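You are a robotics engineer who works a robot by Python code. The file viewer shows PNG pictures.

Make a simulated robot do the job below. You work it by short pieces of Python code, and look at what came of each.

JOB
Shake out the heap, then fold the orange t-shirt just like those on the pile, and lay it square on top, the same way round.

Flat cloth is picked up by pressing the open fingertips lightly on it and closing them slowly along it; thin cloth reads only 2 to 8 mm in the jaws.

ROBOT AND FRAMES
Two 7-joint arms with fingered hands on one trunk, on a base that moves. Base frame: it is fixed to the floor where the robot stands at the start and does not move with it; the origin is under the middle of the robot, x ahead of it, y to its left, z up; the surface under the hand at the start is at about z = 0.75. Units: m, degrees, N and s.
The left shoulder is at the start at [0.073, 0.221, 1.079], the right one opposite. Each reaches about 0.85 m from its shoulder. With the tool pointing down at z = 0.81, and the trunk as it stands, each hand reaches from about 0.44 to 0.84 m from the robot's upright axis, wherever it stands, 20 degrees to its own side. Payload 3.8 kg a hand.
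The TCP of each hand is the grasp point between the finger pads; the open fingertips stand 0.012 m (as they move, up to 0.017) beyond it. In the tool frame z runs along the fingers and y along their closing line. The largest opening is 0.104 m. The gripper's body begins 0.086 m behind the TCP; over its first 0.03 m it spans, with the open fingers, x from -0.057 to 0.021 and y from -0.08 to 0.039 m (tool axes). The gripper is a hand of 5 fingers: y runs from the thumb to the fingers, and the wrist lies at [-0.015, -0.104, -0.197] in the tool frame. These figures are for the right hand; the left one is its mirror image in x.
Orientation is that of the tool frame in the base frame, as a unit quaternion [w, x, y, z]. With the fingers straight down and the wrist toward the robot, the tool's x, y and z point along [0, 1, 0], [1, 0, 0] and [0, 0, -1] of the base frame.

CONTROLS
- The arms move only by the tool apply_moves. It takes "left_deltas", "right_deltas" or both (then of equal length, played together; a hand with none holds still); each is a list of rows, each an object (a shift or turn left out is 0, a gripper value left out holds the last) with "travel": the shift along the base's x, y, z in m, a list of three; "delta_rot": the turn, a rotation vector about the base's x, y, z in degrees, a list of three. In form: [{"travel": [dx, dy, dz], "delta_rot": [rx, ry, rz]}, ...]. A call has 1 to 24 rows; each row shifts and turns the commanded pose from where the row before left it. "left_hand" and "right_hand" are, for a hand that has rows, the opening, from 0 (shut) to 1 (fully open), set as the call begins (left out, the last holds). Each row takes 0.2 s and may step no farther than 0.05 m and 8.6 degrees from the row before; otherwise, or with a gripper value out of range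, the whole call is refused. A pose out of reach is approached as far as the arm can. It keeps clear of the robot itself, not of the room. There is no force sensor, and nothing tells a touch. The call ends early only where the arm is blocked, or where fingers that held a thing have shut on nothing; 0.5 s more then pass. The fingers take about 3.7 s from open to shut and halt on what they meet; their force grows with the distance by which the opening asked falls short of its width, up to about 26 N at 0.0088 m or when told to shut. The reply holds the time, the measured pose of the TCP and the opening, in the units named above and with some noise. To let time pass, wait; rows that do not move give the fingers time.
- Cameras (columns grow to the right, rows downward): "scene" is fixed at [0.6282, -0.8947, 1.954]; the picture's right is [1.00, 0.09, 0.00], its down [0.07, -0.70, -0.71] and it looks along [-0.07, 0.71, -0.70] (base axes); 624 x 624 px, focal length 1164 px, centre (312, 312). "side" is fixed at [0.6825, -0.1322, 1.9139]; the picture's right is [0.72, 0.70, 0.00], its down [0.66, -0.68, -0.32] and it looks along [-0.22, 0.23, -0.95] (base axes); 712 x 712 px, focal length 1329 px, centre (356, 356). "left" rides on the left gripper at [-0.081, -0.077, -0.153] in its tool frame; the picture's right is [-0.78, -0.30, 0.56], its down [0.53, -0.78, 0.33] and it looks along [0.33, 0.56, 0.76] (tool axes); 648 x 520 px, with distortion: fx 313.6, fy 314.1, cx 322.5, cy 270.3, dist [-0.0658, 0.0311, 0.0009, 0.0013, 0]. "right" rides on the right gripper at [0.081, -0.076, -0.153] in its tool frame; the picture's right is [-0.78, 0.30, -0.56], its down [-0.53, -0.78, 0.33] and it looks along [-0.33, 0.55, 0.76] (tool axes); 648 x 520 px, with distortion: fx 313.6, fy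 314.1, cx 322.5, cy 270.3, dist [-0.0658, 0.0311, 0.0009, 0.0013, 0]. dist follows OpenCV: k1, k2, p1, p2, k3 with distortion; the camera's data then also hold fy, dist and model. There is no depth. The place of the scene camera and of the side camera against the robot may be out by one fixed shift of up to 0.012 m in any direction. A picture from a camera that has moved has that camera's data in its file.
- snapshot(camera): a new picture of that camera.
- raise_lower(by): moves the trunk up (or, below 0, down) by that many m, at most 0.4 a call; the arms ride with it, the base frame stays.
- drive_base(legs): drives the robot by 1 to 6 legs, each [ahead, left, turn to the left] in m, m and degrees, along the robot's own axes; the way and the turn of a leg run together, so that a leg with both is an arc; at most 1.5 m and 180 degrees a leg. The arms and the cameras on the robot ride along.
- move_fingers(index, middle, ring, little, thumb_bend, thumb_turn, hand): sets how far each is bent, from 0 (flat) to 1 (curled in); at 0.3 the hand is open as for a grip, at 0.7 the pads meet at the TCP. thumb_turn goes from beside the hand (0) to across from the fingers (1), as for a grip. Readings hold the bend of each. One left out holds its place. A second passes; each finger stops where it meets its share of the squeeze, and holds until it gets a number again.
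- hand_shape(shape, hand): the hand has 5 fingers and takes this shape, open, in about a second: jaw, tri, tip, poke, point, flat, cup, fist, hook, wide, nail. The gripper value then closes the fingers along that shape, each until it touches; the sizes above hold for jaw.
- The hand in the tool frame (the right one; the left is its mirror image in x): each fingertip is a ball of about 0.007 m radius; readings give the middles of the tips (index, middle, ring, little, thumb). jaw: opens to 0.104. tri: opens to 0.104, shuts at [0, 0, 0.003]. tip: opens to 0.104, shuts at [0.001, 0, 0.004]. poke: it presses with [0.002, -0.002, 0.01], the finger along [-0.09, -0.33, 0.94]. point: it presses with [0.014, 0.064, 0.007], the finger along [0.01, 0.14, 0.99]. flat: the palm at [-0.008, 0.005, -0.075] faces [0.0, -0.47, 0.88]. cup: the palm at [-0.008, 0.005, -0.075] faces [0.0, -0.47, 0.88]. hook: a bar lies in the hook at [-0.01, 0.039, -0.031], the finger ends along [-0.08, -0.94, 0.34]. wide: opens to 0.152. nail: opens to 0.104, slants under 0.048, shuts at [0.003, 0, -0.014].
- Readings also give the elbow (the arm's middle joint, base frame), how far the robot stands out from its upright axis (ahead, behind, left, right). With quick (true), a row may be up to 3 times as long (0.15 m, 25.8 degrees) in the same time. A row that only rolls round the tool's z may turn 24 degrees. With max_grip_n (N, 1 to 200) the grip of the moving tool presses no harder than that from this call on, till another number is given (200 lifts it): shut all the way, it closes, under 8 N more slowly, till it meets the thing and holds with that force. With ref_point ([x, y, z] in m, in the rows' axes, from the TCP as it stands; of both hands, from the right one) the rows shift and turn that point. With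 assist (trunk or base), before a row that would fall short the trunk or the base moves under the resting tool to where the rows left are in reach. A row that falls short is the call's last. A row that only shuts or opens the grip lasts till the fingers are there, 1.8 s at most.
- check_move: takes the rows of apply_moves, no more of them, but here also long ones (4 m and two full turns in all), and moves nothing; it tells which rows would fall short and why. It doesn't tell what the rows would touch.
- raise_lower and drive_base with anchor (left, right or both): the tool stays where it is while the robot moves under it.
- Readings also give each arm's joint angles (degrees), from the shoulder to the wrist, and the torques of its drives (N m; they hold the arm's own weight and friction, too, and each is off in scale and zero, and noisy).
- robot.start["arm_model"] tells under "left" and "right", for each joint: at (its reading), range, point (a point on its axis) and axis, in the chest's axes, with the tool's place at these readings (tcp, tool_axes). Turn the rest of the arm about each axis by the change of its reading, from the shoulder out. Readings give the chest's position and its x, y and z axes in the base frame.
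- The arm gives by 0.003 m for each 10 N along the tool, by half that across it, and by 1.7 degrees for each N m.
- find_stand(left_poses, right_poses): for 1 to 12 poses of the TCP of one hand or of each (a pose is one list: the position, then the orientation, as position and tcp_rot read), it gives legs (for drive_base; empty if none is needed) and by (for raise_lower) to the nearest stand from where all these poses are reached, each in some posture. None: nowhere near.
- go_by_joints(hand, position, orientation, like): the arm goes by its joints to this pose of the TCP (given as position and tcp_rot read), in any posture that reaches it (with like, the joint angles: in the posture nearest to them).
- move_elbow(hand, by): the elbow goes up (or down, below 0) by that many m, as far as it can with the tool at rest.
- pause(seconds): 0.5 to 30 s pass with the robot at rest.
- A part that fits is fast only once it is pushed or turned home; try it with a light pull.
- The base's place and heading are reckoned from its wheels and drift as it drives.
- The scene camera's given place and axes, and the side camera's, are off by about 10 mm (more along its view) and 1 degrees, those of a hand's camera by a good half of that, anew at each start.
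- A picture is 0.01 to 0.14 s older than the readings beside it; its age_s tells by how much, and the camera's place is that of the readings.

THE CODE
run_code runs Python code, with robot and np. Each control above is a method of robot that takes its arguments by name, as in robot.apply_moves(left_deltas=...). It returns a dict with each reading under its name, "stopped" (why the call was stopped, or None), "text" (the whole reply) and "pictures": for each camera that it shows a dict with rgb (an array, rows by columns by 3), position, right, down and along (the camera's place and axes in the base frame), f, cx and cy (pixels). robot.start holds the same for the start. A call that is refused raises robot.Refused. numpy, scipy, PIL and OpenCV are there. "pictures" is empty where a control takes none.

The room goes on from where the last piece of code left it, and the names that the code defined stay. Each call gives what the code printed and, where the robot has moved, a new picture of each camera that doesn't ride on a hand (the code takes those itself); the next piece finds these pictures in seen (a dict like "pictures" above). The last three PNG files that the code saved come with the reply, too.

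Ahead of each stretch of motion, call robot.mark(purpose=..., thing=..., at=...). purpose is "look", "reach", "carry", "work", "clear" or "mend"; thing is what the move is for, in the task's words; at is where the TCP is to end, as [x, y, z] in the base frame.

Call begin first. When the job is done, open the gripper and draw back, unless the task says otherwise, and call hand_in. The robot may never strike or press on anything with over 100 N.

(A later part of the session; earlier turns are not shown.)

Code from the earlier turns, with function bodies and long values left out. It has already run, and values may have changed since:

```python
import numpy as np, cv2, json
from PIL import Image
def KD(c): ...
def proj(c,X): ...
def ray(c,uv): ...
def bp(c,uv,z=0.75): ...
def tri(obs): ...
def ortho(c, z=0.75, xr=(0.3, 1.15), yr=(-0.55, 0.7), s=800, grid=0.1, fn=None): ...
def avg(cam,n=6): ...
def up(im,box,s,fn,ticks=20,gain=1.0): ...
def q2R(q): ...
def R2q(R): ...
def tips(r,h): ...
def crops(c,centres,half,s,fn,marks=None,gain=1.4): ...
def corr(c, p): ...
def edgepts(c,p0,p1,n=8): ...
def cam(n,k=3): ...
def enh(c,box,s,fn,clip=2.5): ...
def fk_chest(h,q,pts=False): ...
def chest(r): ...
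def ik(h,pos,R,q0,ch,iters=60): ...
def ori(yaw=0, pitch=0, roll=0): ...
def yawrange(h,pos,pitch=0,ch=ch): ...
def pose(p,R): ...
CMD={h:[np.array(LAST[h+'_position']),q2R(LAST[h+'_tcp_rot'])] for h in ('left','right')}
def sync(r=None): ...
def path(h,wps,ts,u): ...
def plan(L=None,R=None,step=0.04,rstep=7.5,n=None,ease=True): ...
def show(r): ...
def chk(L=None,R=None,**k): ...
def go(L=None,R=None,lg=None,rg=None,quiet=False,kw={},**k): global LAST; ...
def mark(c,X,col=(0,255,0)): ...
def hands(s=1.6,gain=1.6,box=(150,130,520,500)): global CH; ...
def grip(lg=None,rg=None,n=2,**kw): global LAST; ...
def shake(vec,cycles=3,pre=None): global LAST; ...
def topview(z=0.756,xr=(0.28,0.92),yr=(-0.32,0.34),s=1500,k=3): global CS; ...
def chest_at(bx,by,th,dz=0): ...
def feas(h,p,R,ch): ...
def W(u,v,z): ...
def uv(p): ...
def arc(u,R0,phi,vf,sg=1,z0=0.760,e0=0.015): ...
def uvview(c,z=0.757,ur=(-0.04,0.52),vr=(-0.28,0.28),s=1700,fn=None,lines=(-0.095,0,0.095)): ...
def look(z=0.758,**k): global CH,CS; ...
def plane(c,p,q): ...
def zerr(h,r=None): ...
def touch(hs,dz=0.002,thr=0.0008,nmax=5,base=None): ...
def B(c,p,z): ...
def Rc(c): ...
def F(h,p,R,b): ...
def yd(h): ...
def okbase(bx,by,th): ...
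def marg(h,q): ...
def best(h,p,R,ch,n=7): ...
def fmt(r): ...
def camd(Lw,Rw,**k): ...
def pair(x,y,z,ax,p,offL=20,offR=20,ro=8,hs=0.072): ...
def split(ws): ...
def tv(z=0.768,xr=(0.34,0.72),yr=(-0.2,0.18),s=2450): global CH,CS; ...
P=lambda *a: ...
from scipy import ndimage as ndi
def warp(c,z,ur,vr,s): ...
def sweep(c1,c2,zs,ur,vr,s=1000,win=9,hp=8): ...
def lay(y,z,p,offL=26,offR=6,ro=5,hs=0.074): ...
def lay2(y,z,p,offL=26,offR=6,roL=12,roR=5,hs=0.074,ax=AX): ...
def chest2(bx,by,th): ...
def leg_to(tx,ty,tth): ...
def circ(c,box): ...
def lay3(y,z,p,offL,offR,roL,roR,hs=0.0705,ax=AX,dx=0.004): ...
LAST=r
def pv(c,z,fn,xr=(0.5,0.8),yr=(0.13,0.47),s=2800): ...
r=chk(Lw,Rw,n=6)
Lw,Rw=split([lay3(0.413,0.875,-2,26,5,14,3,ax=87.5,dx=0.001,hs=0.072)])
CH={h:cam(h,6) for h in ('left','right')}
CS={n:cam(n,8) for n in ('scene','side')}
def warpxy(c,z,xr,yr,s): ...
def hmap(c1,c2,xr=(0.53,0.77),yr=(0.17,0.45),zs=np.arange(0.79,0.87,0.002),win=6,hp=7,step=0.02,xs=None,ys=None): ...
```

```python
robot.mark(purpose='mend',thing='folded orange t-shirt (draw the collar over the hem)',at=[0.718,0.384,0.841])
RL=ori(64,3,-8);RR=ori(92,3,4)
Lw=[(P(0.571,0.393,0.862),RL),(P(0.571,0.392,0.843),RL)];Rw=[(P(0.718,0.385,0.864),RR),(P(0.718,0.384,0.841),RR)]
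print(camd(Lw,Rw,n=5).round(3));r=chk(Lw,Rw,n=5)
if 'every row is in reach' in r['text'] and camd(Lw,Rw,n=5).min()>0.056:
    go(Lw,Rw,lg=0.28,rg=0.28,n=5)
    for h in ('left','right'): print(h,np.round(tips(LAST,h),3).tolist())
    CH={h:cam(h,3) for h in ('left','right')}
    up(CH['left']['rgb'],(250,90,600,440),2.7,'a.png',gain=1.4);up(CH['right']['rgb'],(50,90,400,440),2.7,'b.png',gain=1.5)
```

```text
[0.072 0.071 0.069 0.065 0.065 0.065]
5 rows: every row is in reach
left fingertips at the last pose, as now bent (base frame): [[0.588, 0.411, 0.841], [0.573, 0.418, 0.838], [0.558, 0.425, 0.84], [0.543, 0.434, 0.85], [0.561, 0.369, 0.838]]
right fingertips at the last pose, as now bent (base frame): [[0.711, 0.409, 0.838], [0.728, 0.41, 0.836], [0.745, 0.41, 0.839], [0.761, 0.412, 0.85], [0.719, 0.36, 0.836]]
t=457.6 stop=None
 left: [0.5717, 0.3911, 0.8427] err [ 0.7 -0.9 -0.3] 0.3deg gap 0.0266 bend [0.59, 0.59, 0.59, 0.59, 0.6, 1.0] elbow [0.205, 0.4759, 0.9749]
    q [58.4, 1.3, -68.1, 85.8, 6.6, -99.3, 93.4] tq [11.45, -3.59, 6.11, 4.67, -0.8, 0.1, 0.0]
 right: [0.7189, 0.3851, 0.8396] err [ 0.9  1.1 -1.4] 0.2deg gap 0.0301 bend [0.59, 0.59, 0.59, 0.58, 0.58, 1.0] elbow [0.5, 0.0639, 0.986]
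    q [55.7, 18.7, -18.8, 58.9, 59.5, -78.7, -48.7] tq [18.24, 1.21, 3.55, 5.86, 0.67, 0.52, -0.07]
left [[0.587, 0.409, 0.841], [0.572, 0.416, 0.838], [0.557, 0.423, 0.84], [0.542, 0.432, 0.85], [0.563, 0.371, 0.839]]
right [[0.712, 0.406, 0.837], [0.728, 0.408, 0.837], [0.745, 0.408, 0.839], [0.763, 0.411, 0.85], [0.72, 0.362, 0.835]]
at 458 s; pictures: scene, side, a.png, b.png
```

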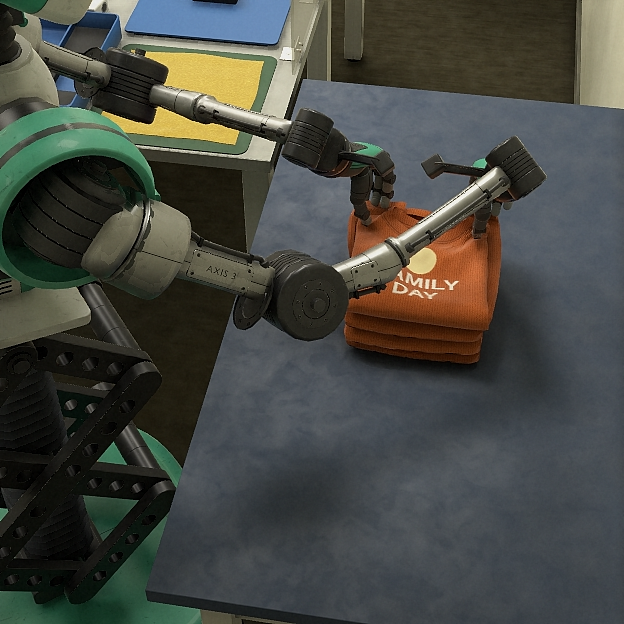

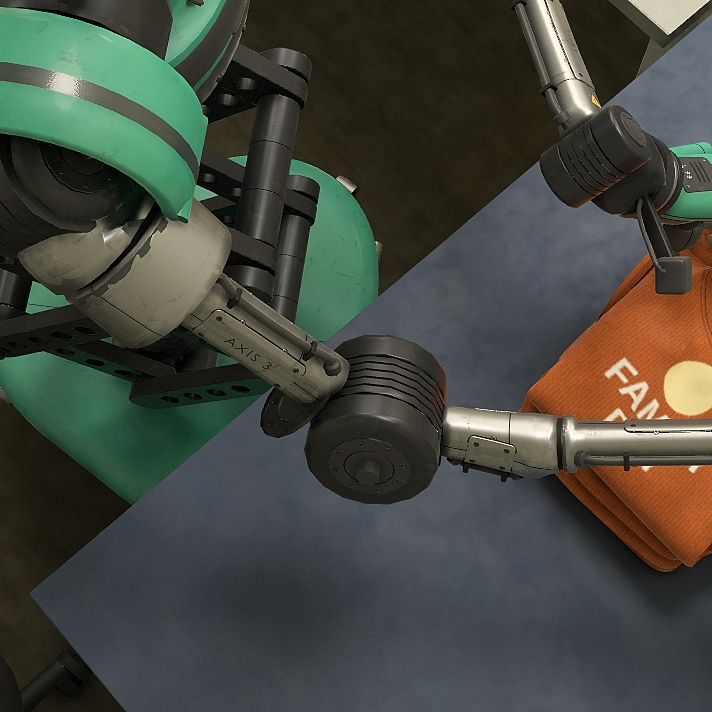

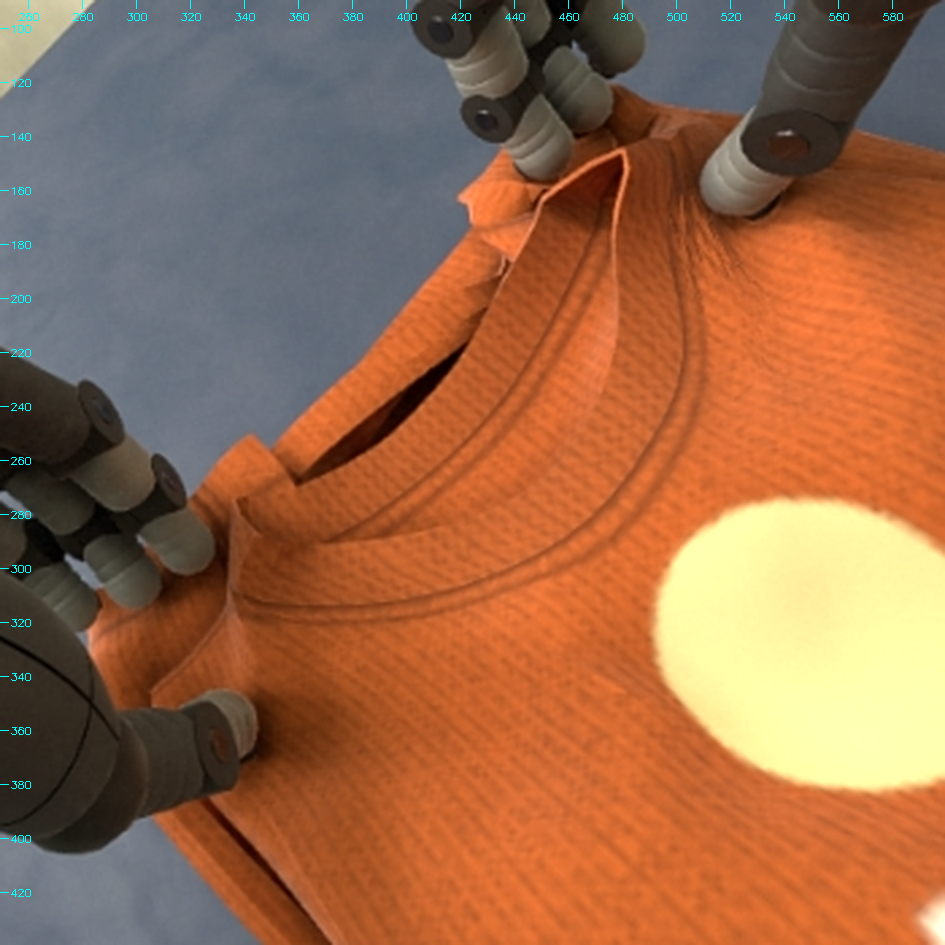

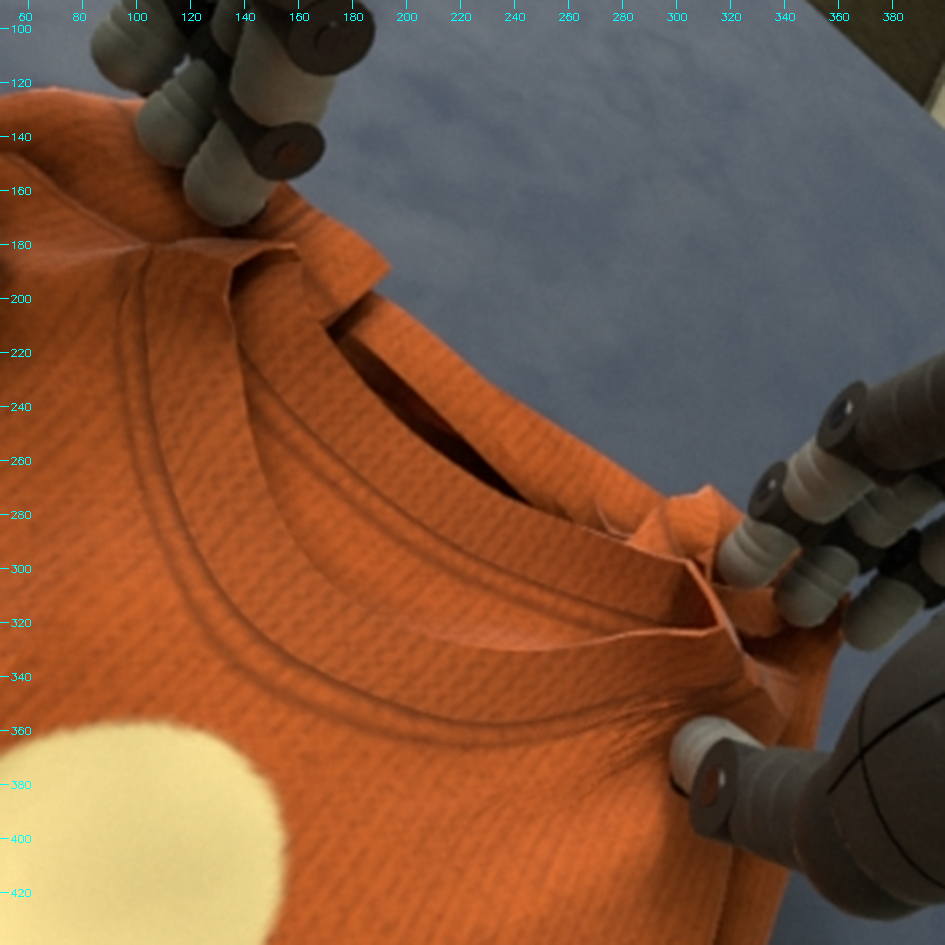

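```python
pl=CMD['left'][0].copy();pr=CMD['right'][0].copy()
go(L=[(pl-[0,0,0.005],None)],R=[(pr-[0,0,0.003],None)],n=1,quiet=True)
pl=CMD['left'][0].copy();pr=CMD['right'][0].copy()
go(L=[(pl+0.008*yd('left'),None)],R=[(pr+0.009*yd('right'),None)],lg=0,rg=0,n=6,ease=False,quiet=True)
grip(0,0,n=1)
pl=CMD['left'][0].copy();pr=CMD['right'][0].copy()
go(L=[(pl+[-0.002,0.005,0.012],ori(64,-3,-9))],R=[(pr+[-0.002,0.007,0.012],ori(92,-3,4))],n=3)
CH={h:cam(h,3) for h in ('left','right')};CS={n:cam(n,3) for n in ('scene','side')}
up(CH['left']['rgb'],(250,90,600,440),2.7,'a.png',gain=1.4);up(CH['right']['rgb'],(50,90,400,440),2.7,'b.png',gain=1.5)
pv(CS['side'],0.83,'c.png')
```

```text
t=460.7 stop=None
 left: [0.5754, 0.3986, 0.8379] err [ 0.9 -0.6 -0.1] 0.3deg gap 0.0 bend [0.68, 0.72, 0.72, 0.72, 0.7, 1.0] elbow [0.2039, 0.4769, 0.9748]
    q [58.4, 1.6, -67.8, 84.5, 6.6, -97.8, 92.9] tq [11.5, -3.57, 5.99, 4.27, -0.78, 0.07, 0.02]
 right: [0.718, 0.3941, 0.8364] err [ 0.3  1.1 -1.6] 0.2deg gap 0.0 bend [0.69, 0.72, 0.72, 0.71, 0.7, 1.0] elbow [0.499, 0.0721, 0.989]
    q [56.8, 17.5, -19.4, 56.6, 58.9, -77.7, -49.1] tq [18.63, 1.43, 3.18, 5.89, 0.71, 0.6, -0.06]
t=461.8 stop=None
 left: [0.5726, 0.4046, 0.8499] err [ 0.1  0.4 -0.1] 0.1deg gap 0.0 bend [0.68, 0.72, 0.72, 0.72, 0.7, 1.0] elbow [0.2019, 0.4841, 0.9771]
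    q [58.4, 2.7, -63.0, 85.6, 11.9, -98.3, 90.1] tq [11.8, -3.74, 6.06, 4.7, -0.65, 0.21, 0.05]
 right: [0.716, 0.401, 0.8486] err [ 0.3  1.  -1.4] 0.3deg gap 0.0 bend [0.69, 0.72, 0.72, 0.71, 0.7, 1.0] elbow [0.5049, 0.0882, 1.006]
    q [61.5, 15.8, -23.0, 53.8, 55.2, -80.9, -45.4] tq [18.93, 0.41, 3.56, 6.18, 0.56, 0.62, -0.02]
at 462 s; pictures: scene, side, a.png, b.png, c.png
```

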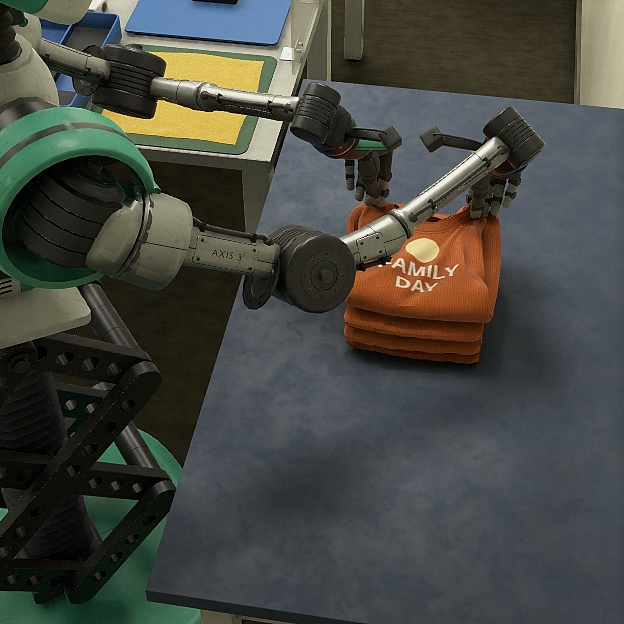

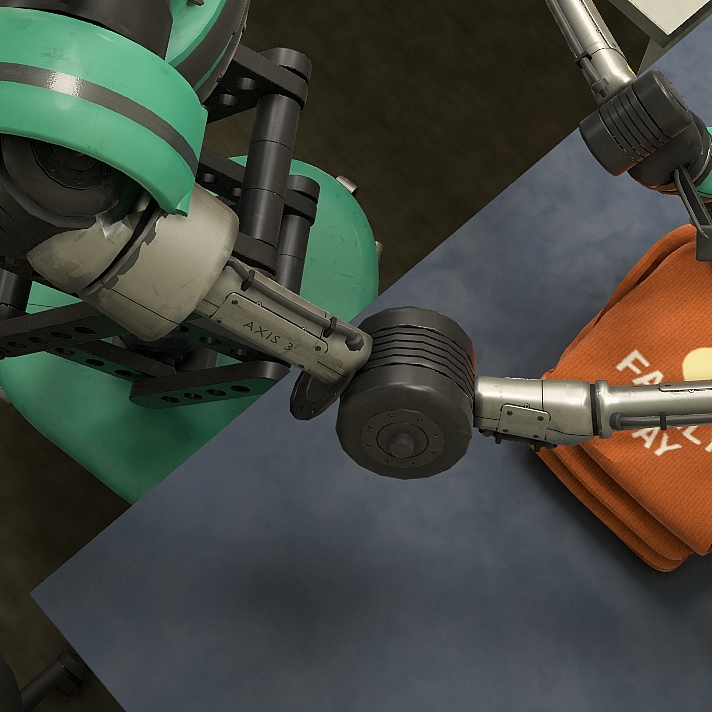

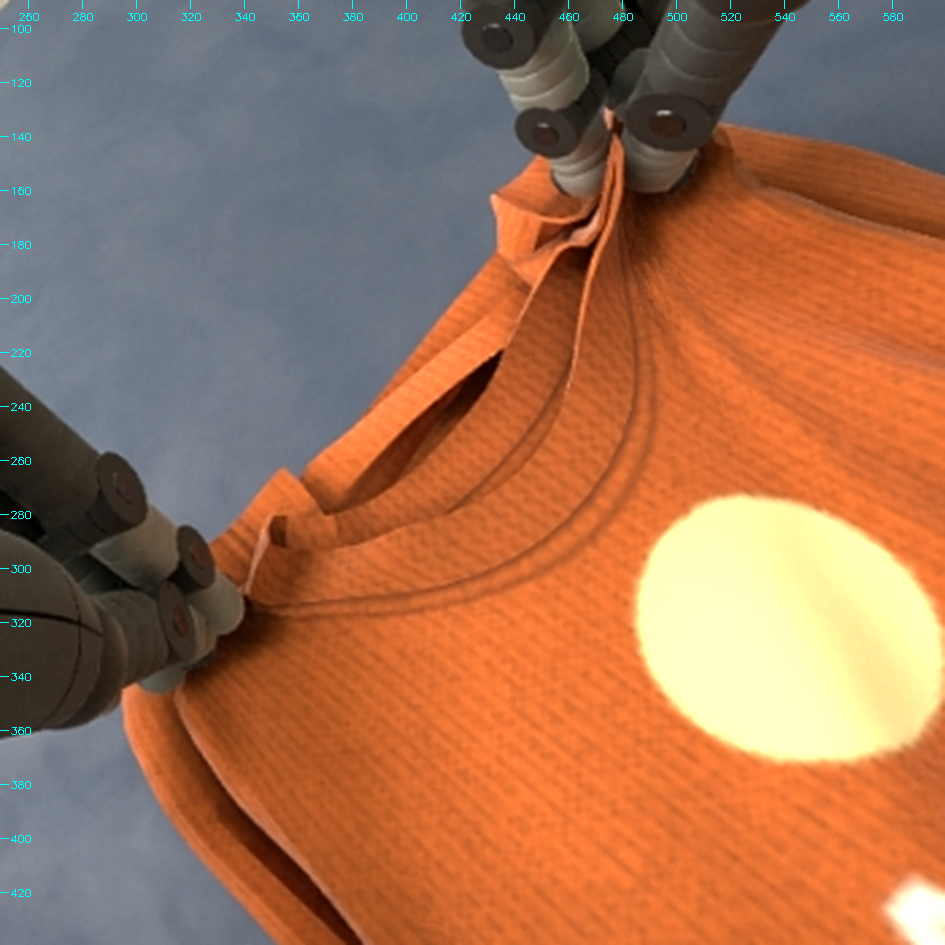

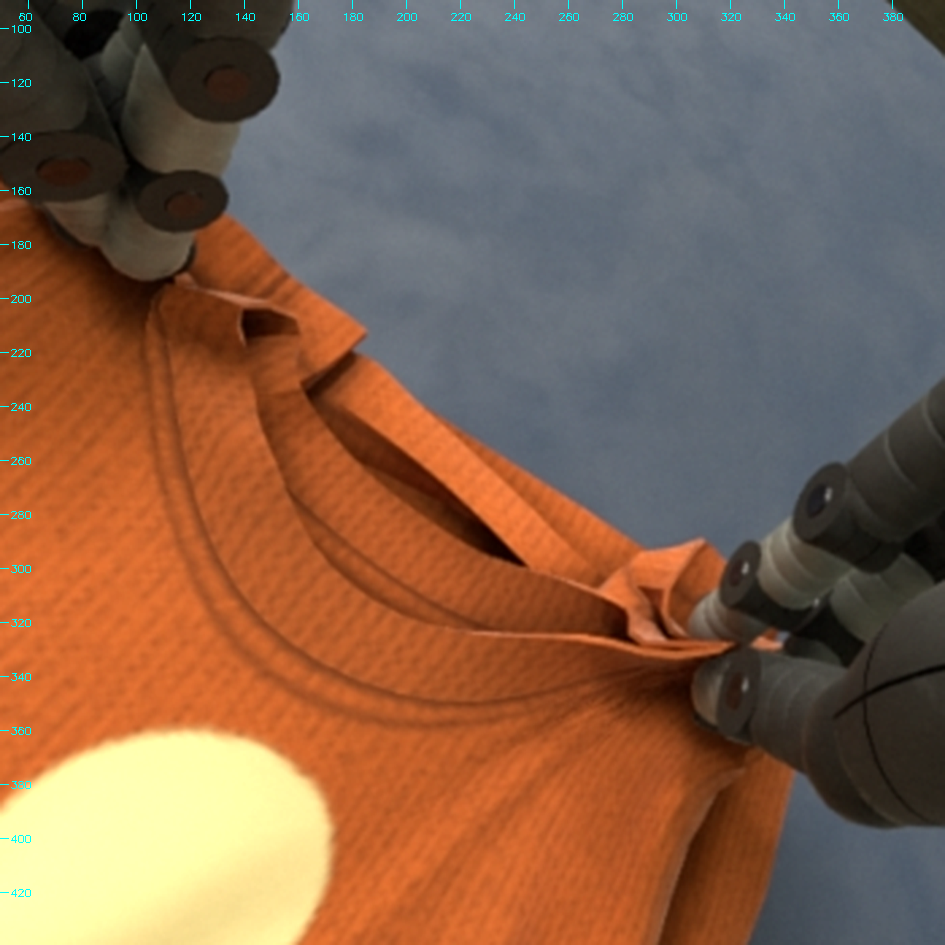

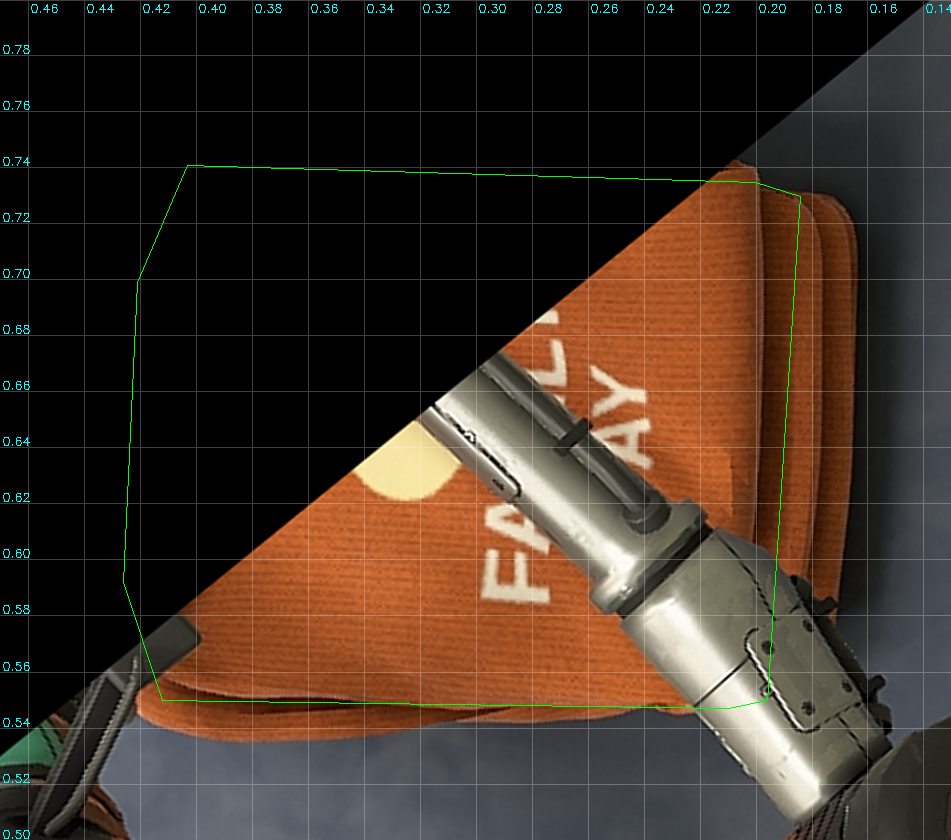

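```python
pv(CH['left'],0.838,'a.png',yr=(0.25,0.47));pv(CH['right'],0.838,'b.png',yr=(0.25,0.47));pv(CS['scene'],0.838,'c.png')
for a,b in [((350,281),(159,206)),((341,314),(107,200)),((431,162),(308,289)),((354,263),(185,214))]: print(tri([(CH['left'],a),(CH['right'],b)]))
```

```text
(array([0.60554308, 0.4146592 , 0.83830193]), [0.0013, 0.0013])
(array([0.58594383, 0.40295787, 0.83945008]), [0.0001, 0.0001])
(array([0.69724697, 0.41771157, 0.8467858 ]), [0.0007, 0.0007])
(array([0.61709861, 0.42252561, 0.83349005]), [0.0005, 0.0005])
at 462 s; pictures: a.png, b.png, c.png
```

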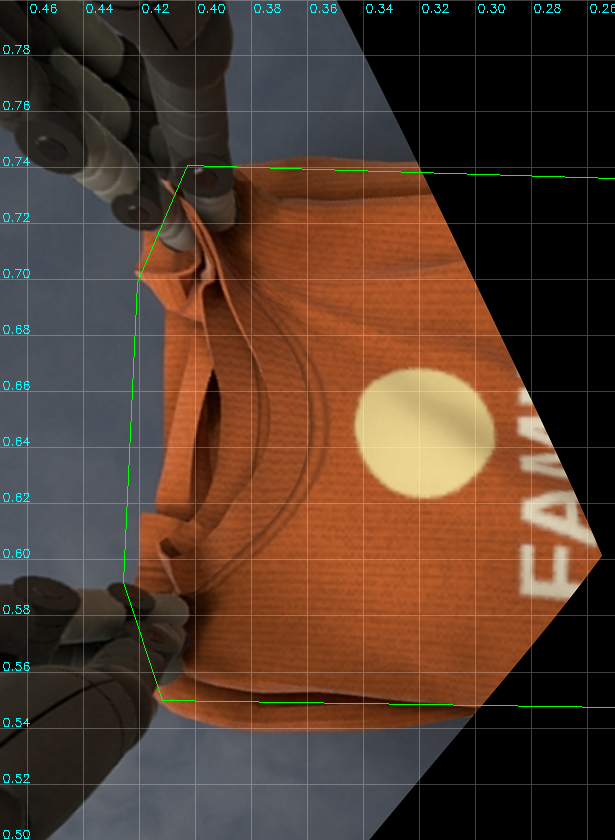

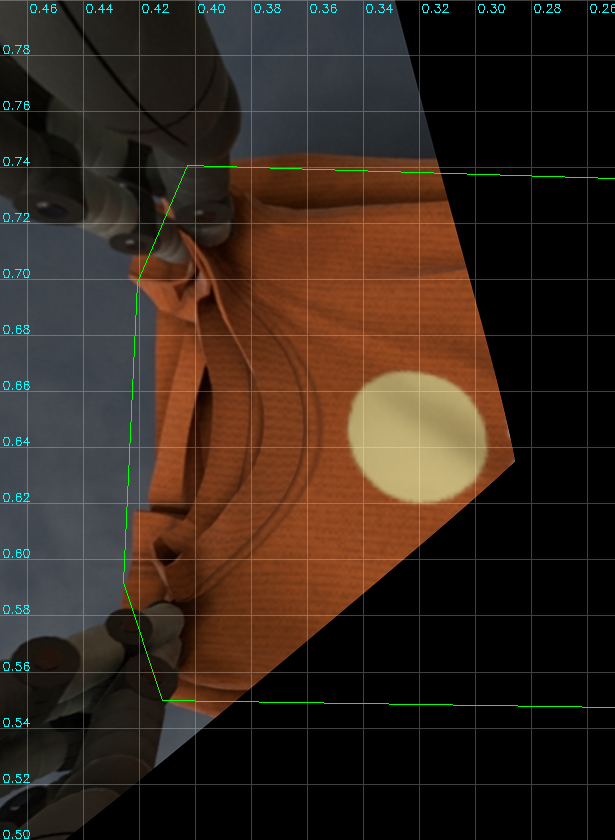

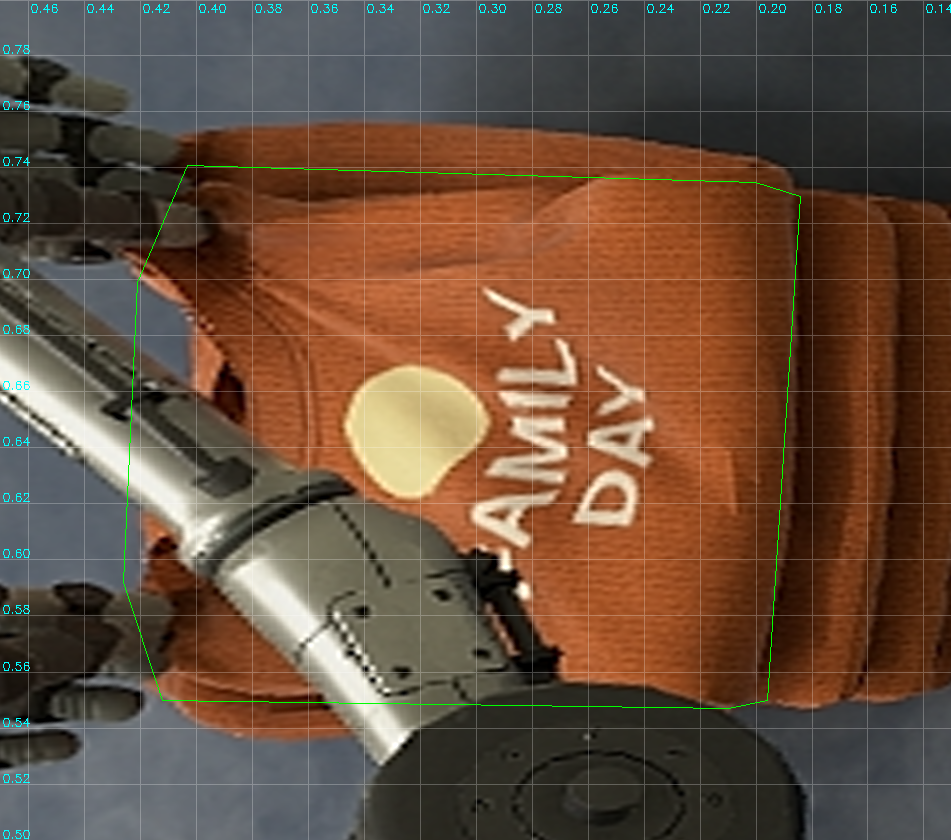

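```python
pl=CMD['left'][0].copy();pr=CMD['right'][0].copy()
go(L=[(pl+[0,0.003,0.012],ori(63,-5,-12))],R=[(pr+[-0.002,0.002,-0.008],ori(92,-12,4))],n=2,quiet=True)
robot.mark(purpose='clear',thing='folded orange t-shirt on the pile',at=[0.714,0.43,0.88])
pl=CMD['left'][0].copy();pr=CMD['right'][0].copy()
Lw=[(pl+[0,0.012,0.012],ori(62,-3,-13))];Rw=[(pr+[-0.002,0.016,0.0],ori(92,-6,4))]
print(camd(Lw,Rw,n=5).round(3))
go(Lw,Rw,lg=0.3,rg=0.3,n=5,ease=False)
for h in ('left','right'): print(h,np.round(tips(LAST,h),3).tolist())
CH={h:cam(h,3) for h in ('left','right')};CS={n:cam(n,3) for n in ('scene','side')}
up(CH['left']['rgb'],(250,130,600,480),2.7,'a.png',gain=1.4);up(CH['right']['rgb'],(50,90,400,440),2.7,'b.png',gain=1.5)
```

```text
[0.068 0.069 0.071 0.073 0.075 0.076]
t=464.1 stop=None
 left: [0.5733, 0.4194, 0.8733] err [ 0.8  0.2 -0.7] 0.2deg gap 0.0304 bend [0.58, 0.58, 0.58, 0.58, 0.58, 1.0] elbow [0.191, 0.5029, 0.981]
    q [59.1, 6.8, -60.9, 90.5, 14.4, -96.3, 89.2] tq [12.29, -3.37, 6.11, 4.46, -0.76, 0.2, 0.02]
 right: [0.7122, 0.4192, 0.8405] err [ 0.5  1.2 -1.5] 0.4deg gap 0.0301 bend [0.58, 0.58, 0.58, 0.58, 0.58, 1.0] elbow [0.5039, 0.1119, 1.0211]
    q [65.5, 12.0, -25.3, 46.1, 52.9, -79.7, -45.6] tq [19.47, 0.66, 2.66, 5.91, 0.52, 0.55, -0.12]
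left [[0.59, 0.436, 0.87], [0.575, 0.444, 0.866], [0.56, 0.452, 0.864], [0.546, 0.463, 0.875], [0.564, 0.399, 0.871]]
right [[0.705, 0.442, 0.835], [0.721, 0.443, 0.834], [0.738, 0.442, 0.836], [0.755, 0.447, 0.846], [0.713, 0.395, 0.84]]
at 464 s; pictures: scene, side, a.png, b.png
```

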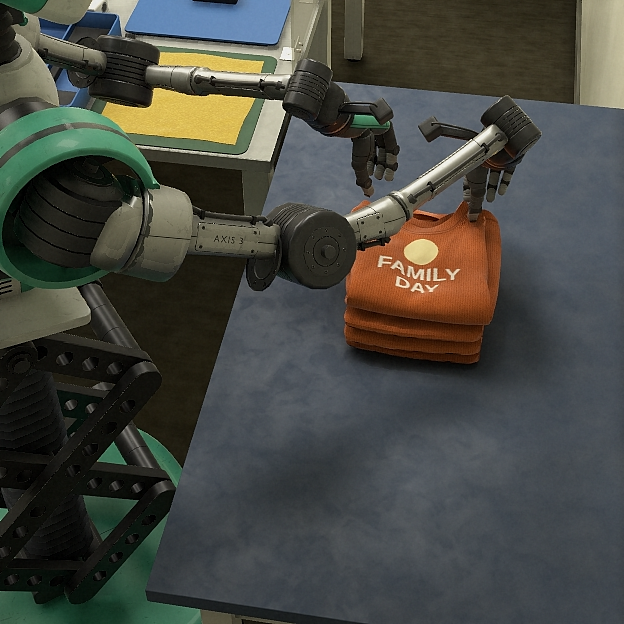

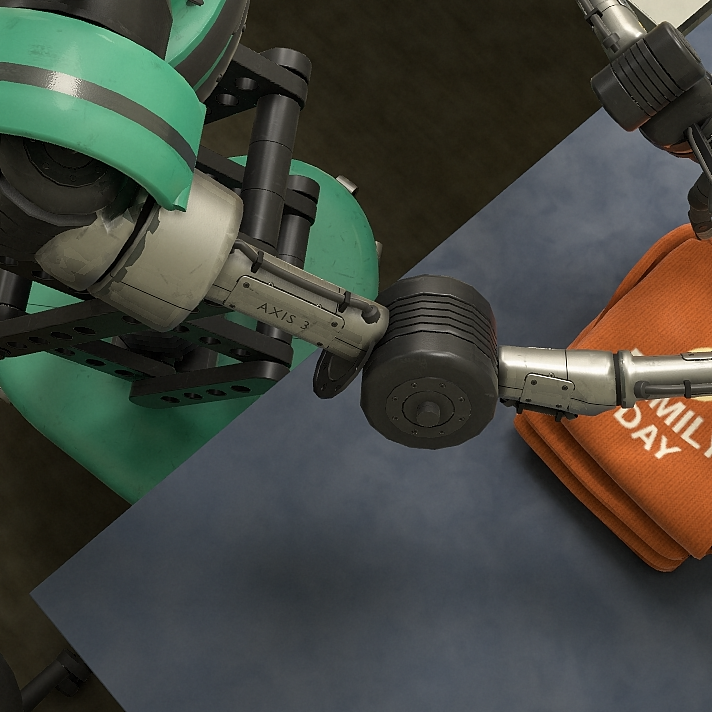

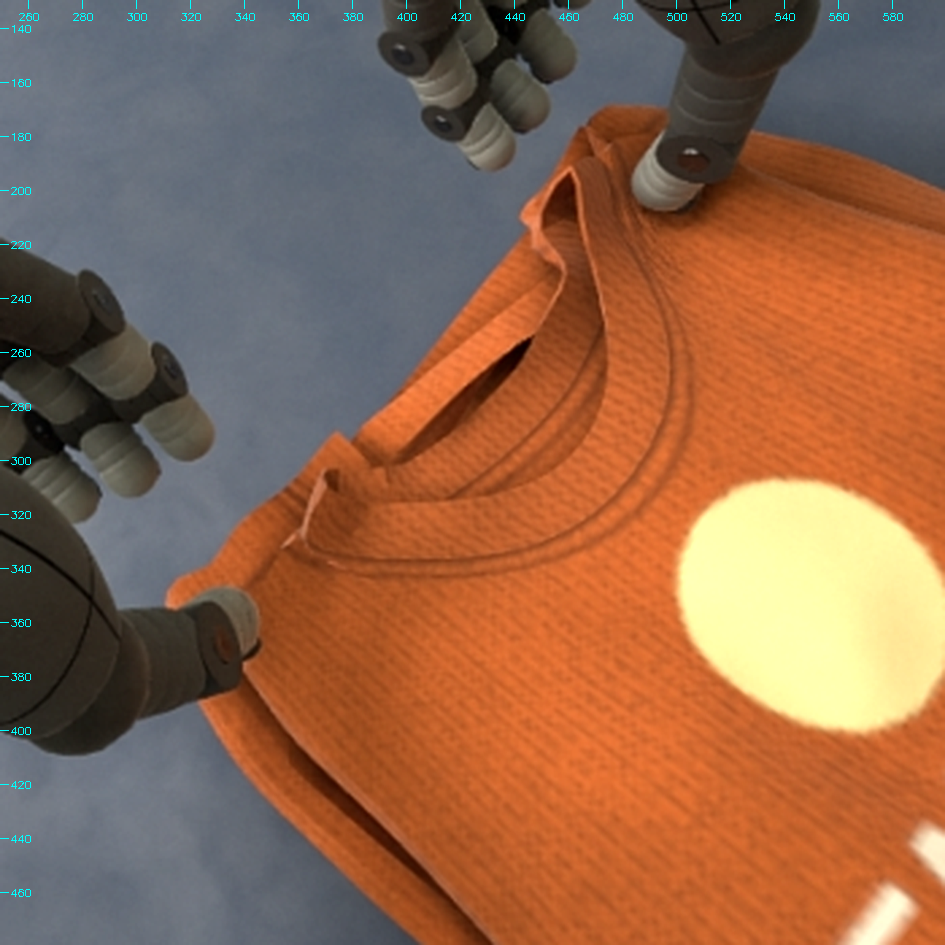

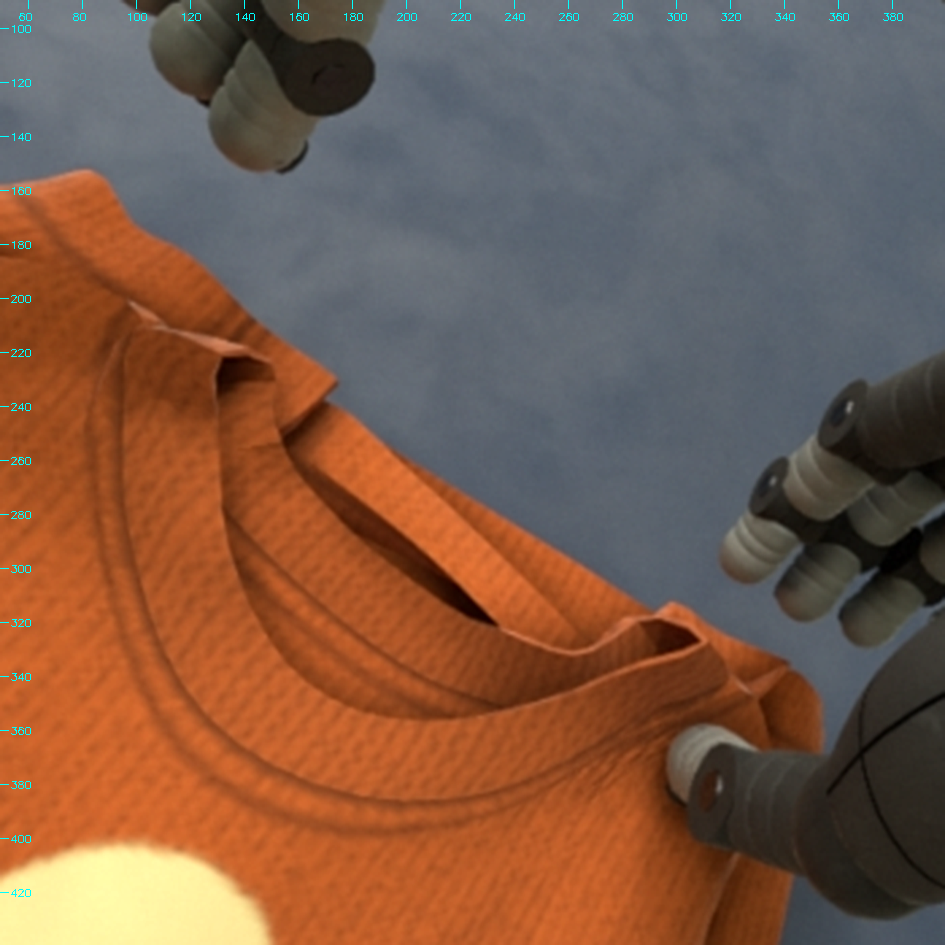

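```python
robot.mark(purpose='clear',thing='folded orange t-shirt on the pile',at=[0.74,0.33,0.98])
pl=CMD['left'][0].copy();pr=CMD['right'][0].copy()
Lw=[(pl+[-0.005,0.005,0.02],ori(58,0,-12)),(P(0.50,0.42,0.98),ori(25,8,-8))];Rw=[(pr+[0.002,0.003,0.04],ori(90,-2,4)),(P(0.74,0.33,0.98),ori(65,8,4))]
print(camd(Lw,Rw).round(3));r=chk(Lw,Rw)
if 'every row is in reach' in r['text']:
    go(Lw,Rw,lg=0.6,rg=0.6,step=0.03)
    CH={h:cam(h,4) for h in ('left','right')};CS={n:cam(n,6) for n in ('scene','side')}
    pv(CH['left'],0.832,'a.png');pv(CS['scene'],0.832,'b.png')
    Image.fromarray(np.clip(np.hstack([CH['left']['rgb'],CH['right']['rgb']])*1.3,0,255).astype(np.uint8)).save('c.png')
```

```text
[0.076 0.078 0.091 0.112 0.141 0.174 0.207]
6 rows: every row is in reach
left fingertips at the last pose, as now bent (base frame): [[0.524, 0.424, 0.98], [0.516, 0.439, 0.977], [0.51, 0.455, 0.978], [0.503, 0.47, 0.99], [0.48, 0.41, 0.973]]
right fingertips at the last pose, as now bent (base frame): [[0.744, 0.355, 0.979], [0.76, 0.348, 0.977], [0.774, 0.34, 0.98], [0.789, 0.334, 0.992], [0.73, 0.31, 0.973]]
t=466.4 stop=None
 left: [0.5007, 0.4197, 0.9795] err [ 0.7 -0.3 -0.5] 0.3deg gap 0.0619 bend [0.46, 0.46, 0.46, 0.45, 0.47, 1.0] elbow [0.1272, 0.58, 1.0098]
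    q [62.6, 26.7, -55.6, 120.2, 31.1, -89.8, 59.6] tq [10.94, -1.02, 7.29, 2.93, -0.71, 0.52, 0.02]
 right: [0.7397, 0.3306, 0.9787] err [-0.3  0.6 -1.3] 0.5deg gap 0.0632 bend [0.46, 0.46, 0.46, 0.45, 0.46, 1.0] elbow [0.5061, 0.01, 0.9831]
    q [50.9, 27.9, -10.0, 88.4, 50.6, -84.0, -13.3] tq [16.46, 3.53, 4.17, 4.88, 0.34, 0.92, -0.09]
at 466 s; pictures: scene, side, a.png, b.png, c.png
```

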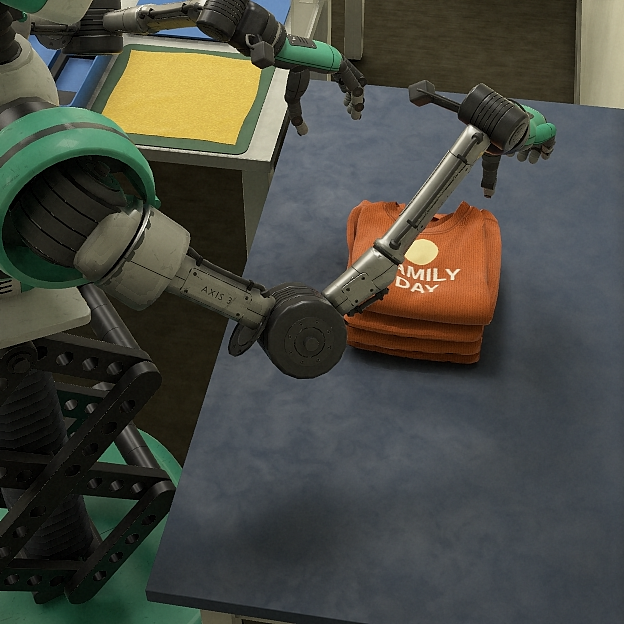

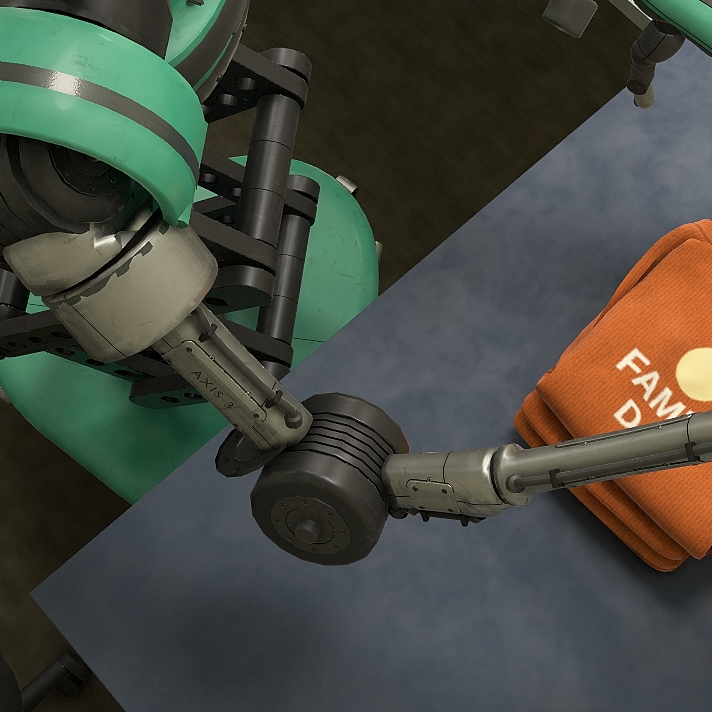

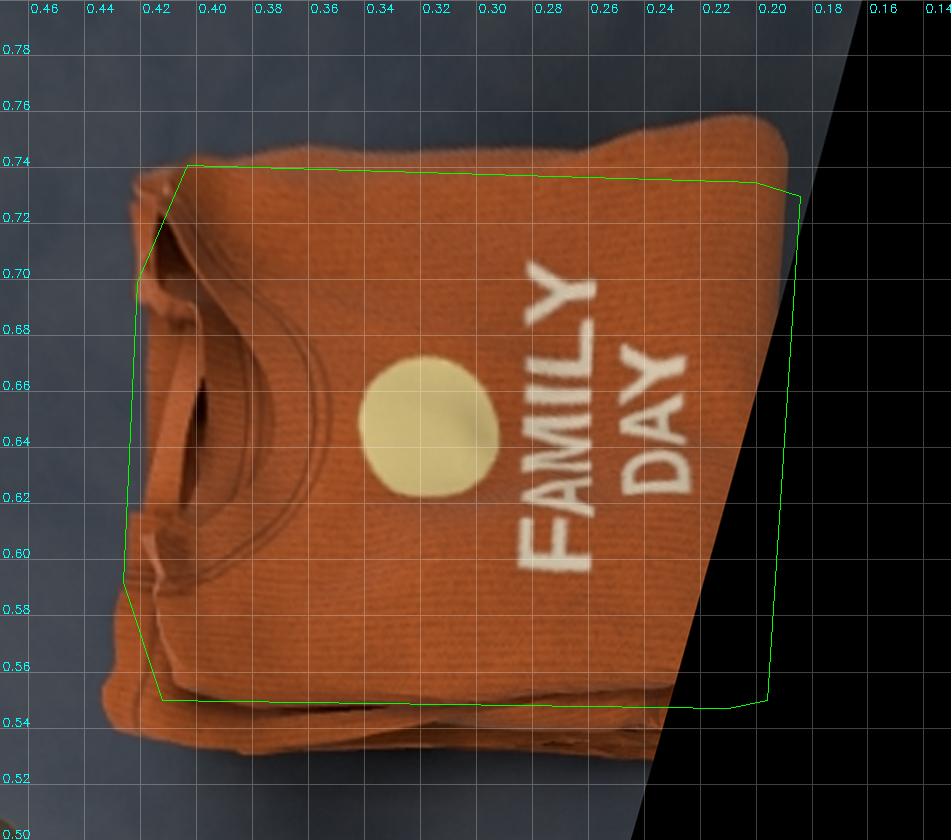

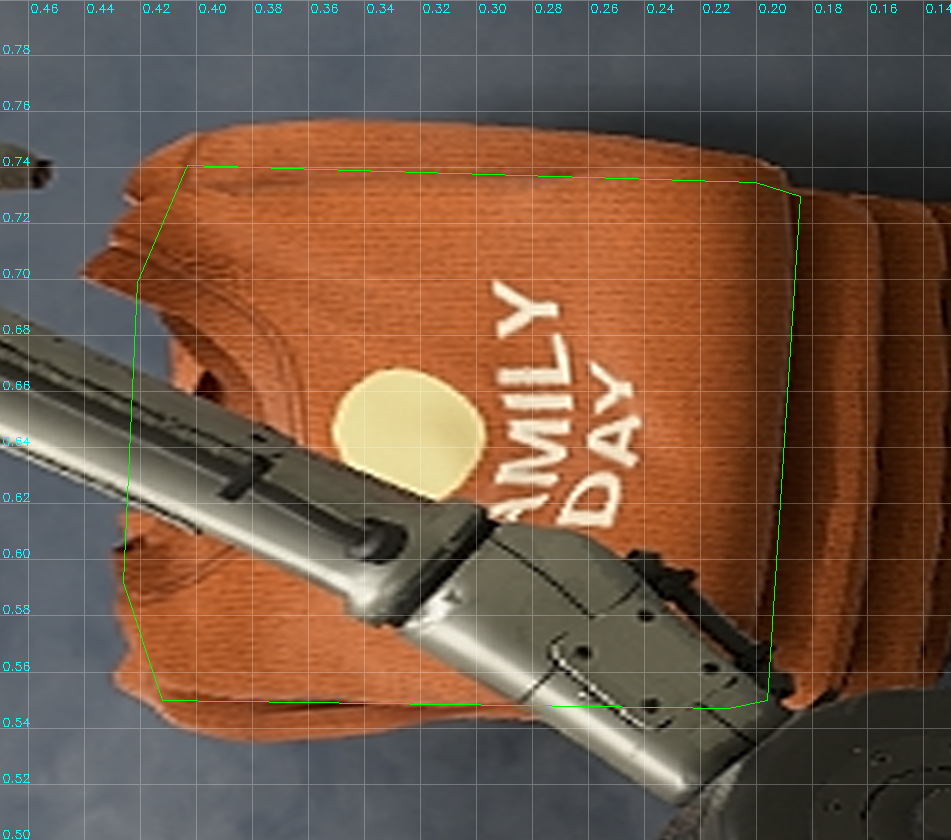

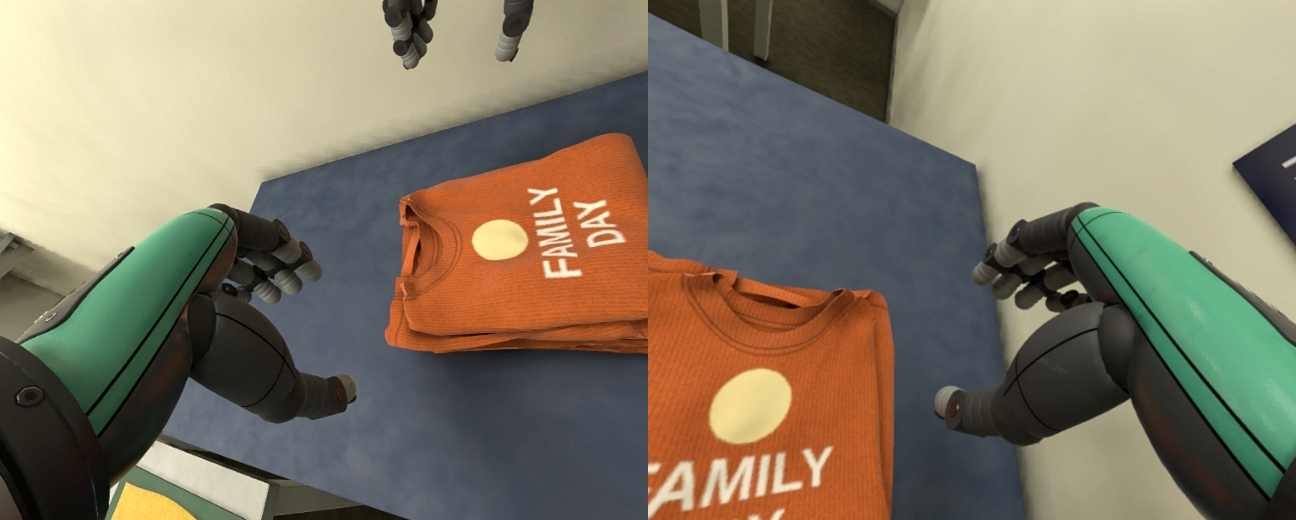

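```python
c0=dict(CS['scene']);c0['rgb']=robot.start['pictures']['scene']['rgb']
a=up(c0['rgb'],(325,185,525,385),4,'a.png',gain=1.1);b=up(CS['scene']['rgb'],(325,185,525,385),4,'b.png',gain=1.1)
up(CH['left']['rgb'],(370,110,648,370),3.6,'c.png',gain=1.3)
def edges(c,rows,z):
    im=c['rgb'].astype(float);m=(im[...,0]>1.45*im[...,2])&(im[...,0]>1.25*im[...,1])&(im[...,0]>50)
    for v in rows:
        xs=np.nonzero(m[v,330:520])[0]+330
        l=B(c,(xs.min()-0.5,v),z);r_=B(c,(xs.max()+0.5,v),z);print(v,l[:2].round(3),r_[:2].round(3))
print('pile');edges(c0,range(235,335,12),0.797)
print('now');edges(CS['scene'],range(211,325,12),0.82)
hmap(CH['left'],CH['right'],ys=np.arange(0.42,0.25,-0.02),xs=np.arange(0.74,0.585,-0.02),win=7)
hmap(CS['scene'],CH['left'],ys=np.arange(0.42,0.2,-0.02),xs=np.arange(0.74,0.545,-0.02),win=7)
```

```text
pile
235 [0.546 0.388] [0.746 0.408]
247 [0.545 0.362] [0.746 0.382]
259 [0.546 0.336] [0.75  0.356]
271 [0.545 0.311] [0.748 0.331]
283 [0.546 0.286] [0.745 0.306]
295 [0.546 0.262] [0.742 0.281]
307 [0.546 0.238] [0.74  0.257]
319 [0.545 0.214] [0.738 0.234]
331 [0.545 0.191] [0.736 0.211]
now
211 [0.538 0.415] [0.743 0.436]
223 [0.534 0.388] [0.754 0.41 ]
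235 [0.535 0.361] [0.758 0.384]
247 [0.54  0.336] [0.759 0.358]
259 [0.542 0.311] [0.758 0.332]
271 [0.611 0.293] [0.758 0.308]
283 [0.604 0.268] [0.756 0.283]
295 [0.579 0.242] [0.753 0.259]
307 [0.574 0.218] [0.749 0.235]
319 [0.545 0.192] [0.745 0.212]
y     0.420 0.400 0.380 0.360 0.340 0.320 0.300 0.280 0.260
0.740    .    28     .    28    26    26    30    30     . 
0.720   42     .    52     .    52    50    50    50    48 
0.700    .     .     .    40     .     .     .    46    44 
0.680   26     .    44    42    40    42    42    40     . 
0.660   36    34    40    44    38    42    42    40     . 
0.640   38    48    44    48    44    40    44    38    50 
0.620    .     .    34     .    40    40    38     .     . 
0.600    .     .    36    36    40    40     .     .     . 
y     0.420 0.400 0.380 0.360 0.340 0.320 0.300 0.280 0.260 0.240 0.220
0.740    .     .     .    22     .     .     .     .    26    36    42 
0.720    .     .    46    50     .    44    46    46    46    50    46 
0.700    .     .     .    36     .     .    40    40    42     .     . 
0.680    .     .    40    38    36    38    40    40    40     .     . 
0.660    .     .     .     .    42    38    38    36     .    40     . 
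0.640    .     .     .     .     .    32    36    36     .     .     . 
0.620    .     .     .     .     .     .     .     .     .     .     . 
0.600    .     .     .     .     .     .     .     .     .     .     . 
0.580   30     .    38    64     .     .     .     .     .     .     . 
0.560    .    32    30    28    32    38     .     .     .     .     .
at 466 s; pictures: a.png, b.png, c.png
```

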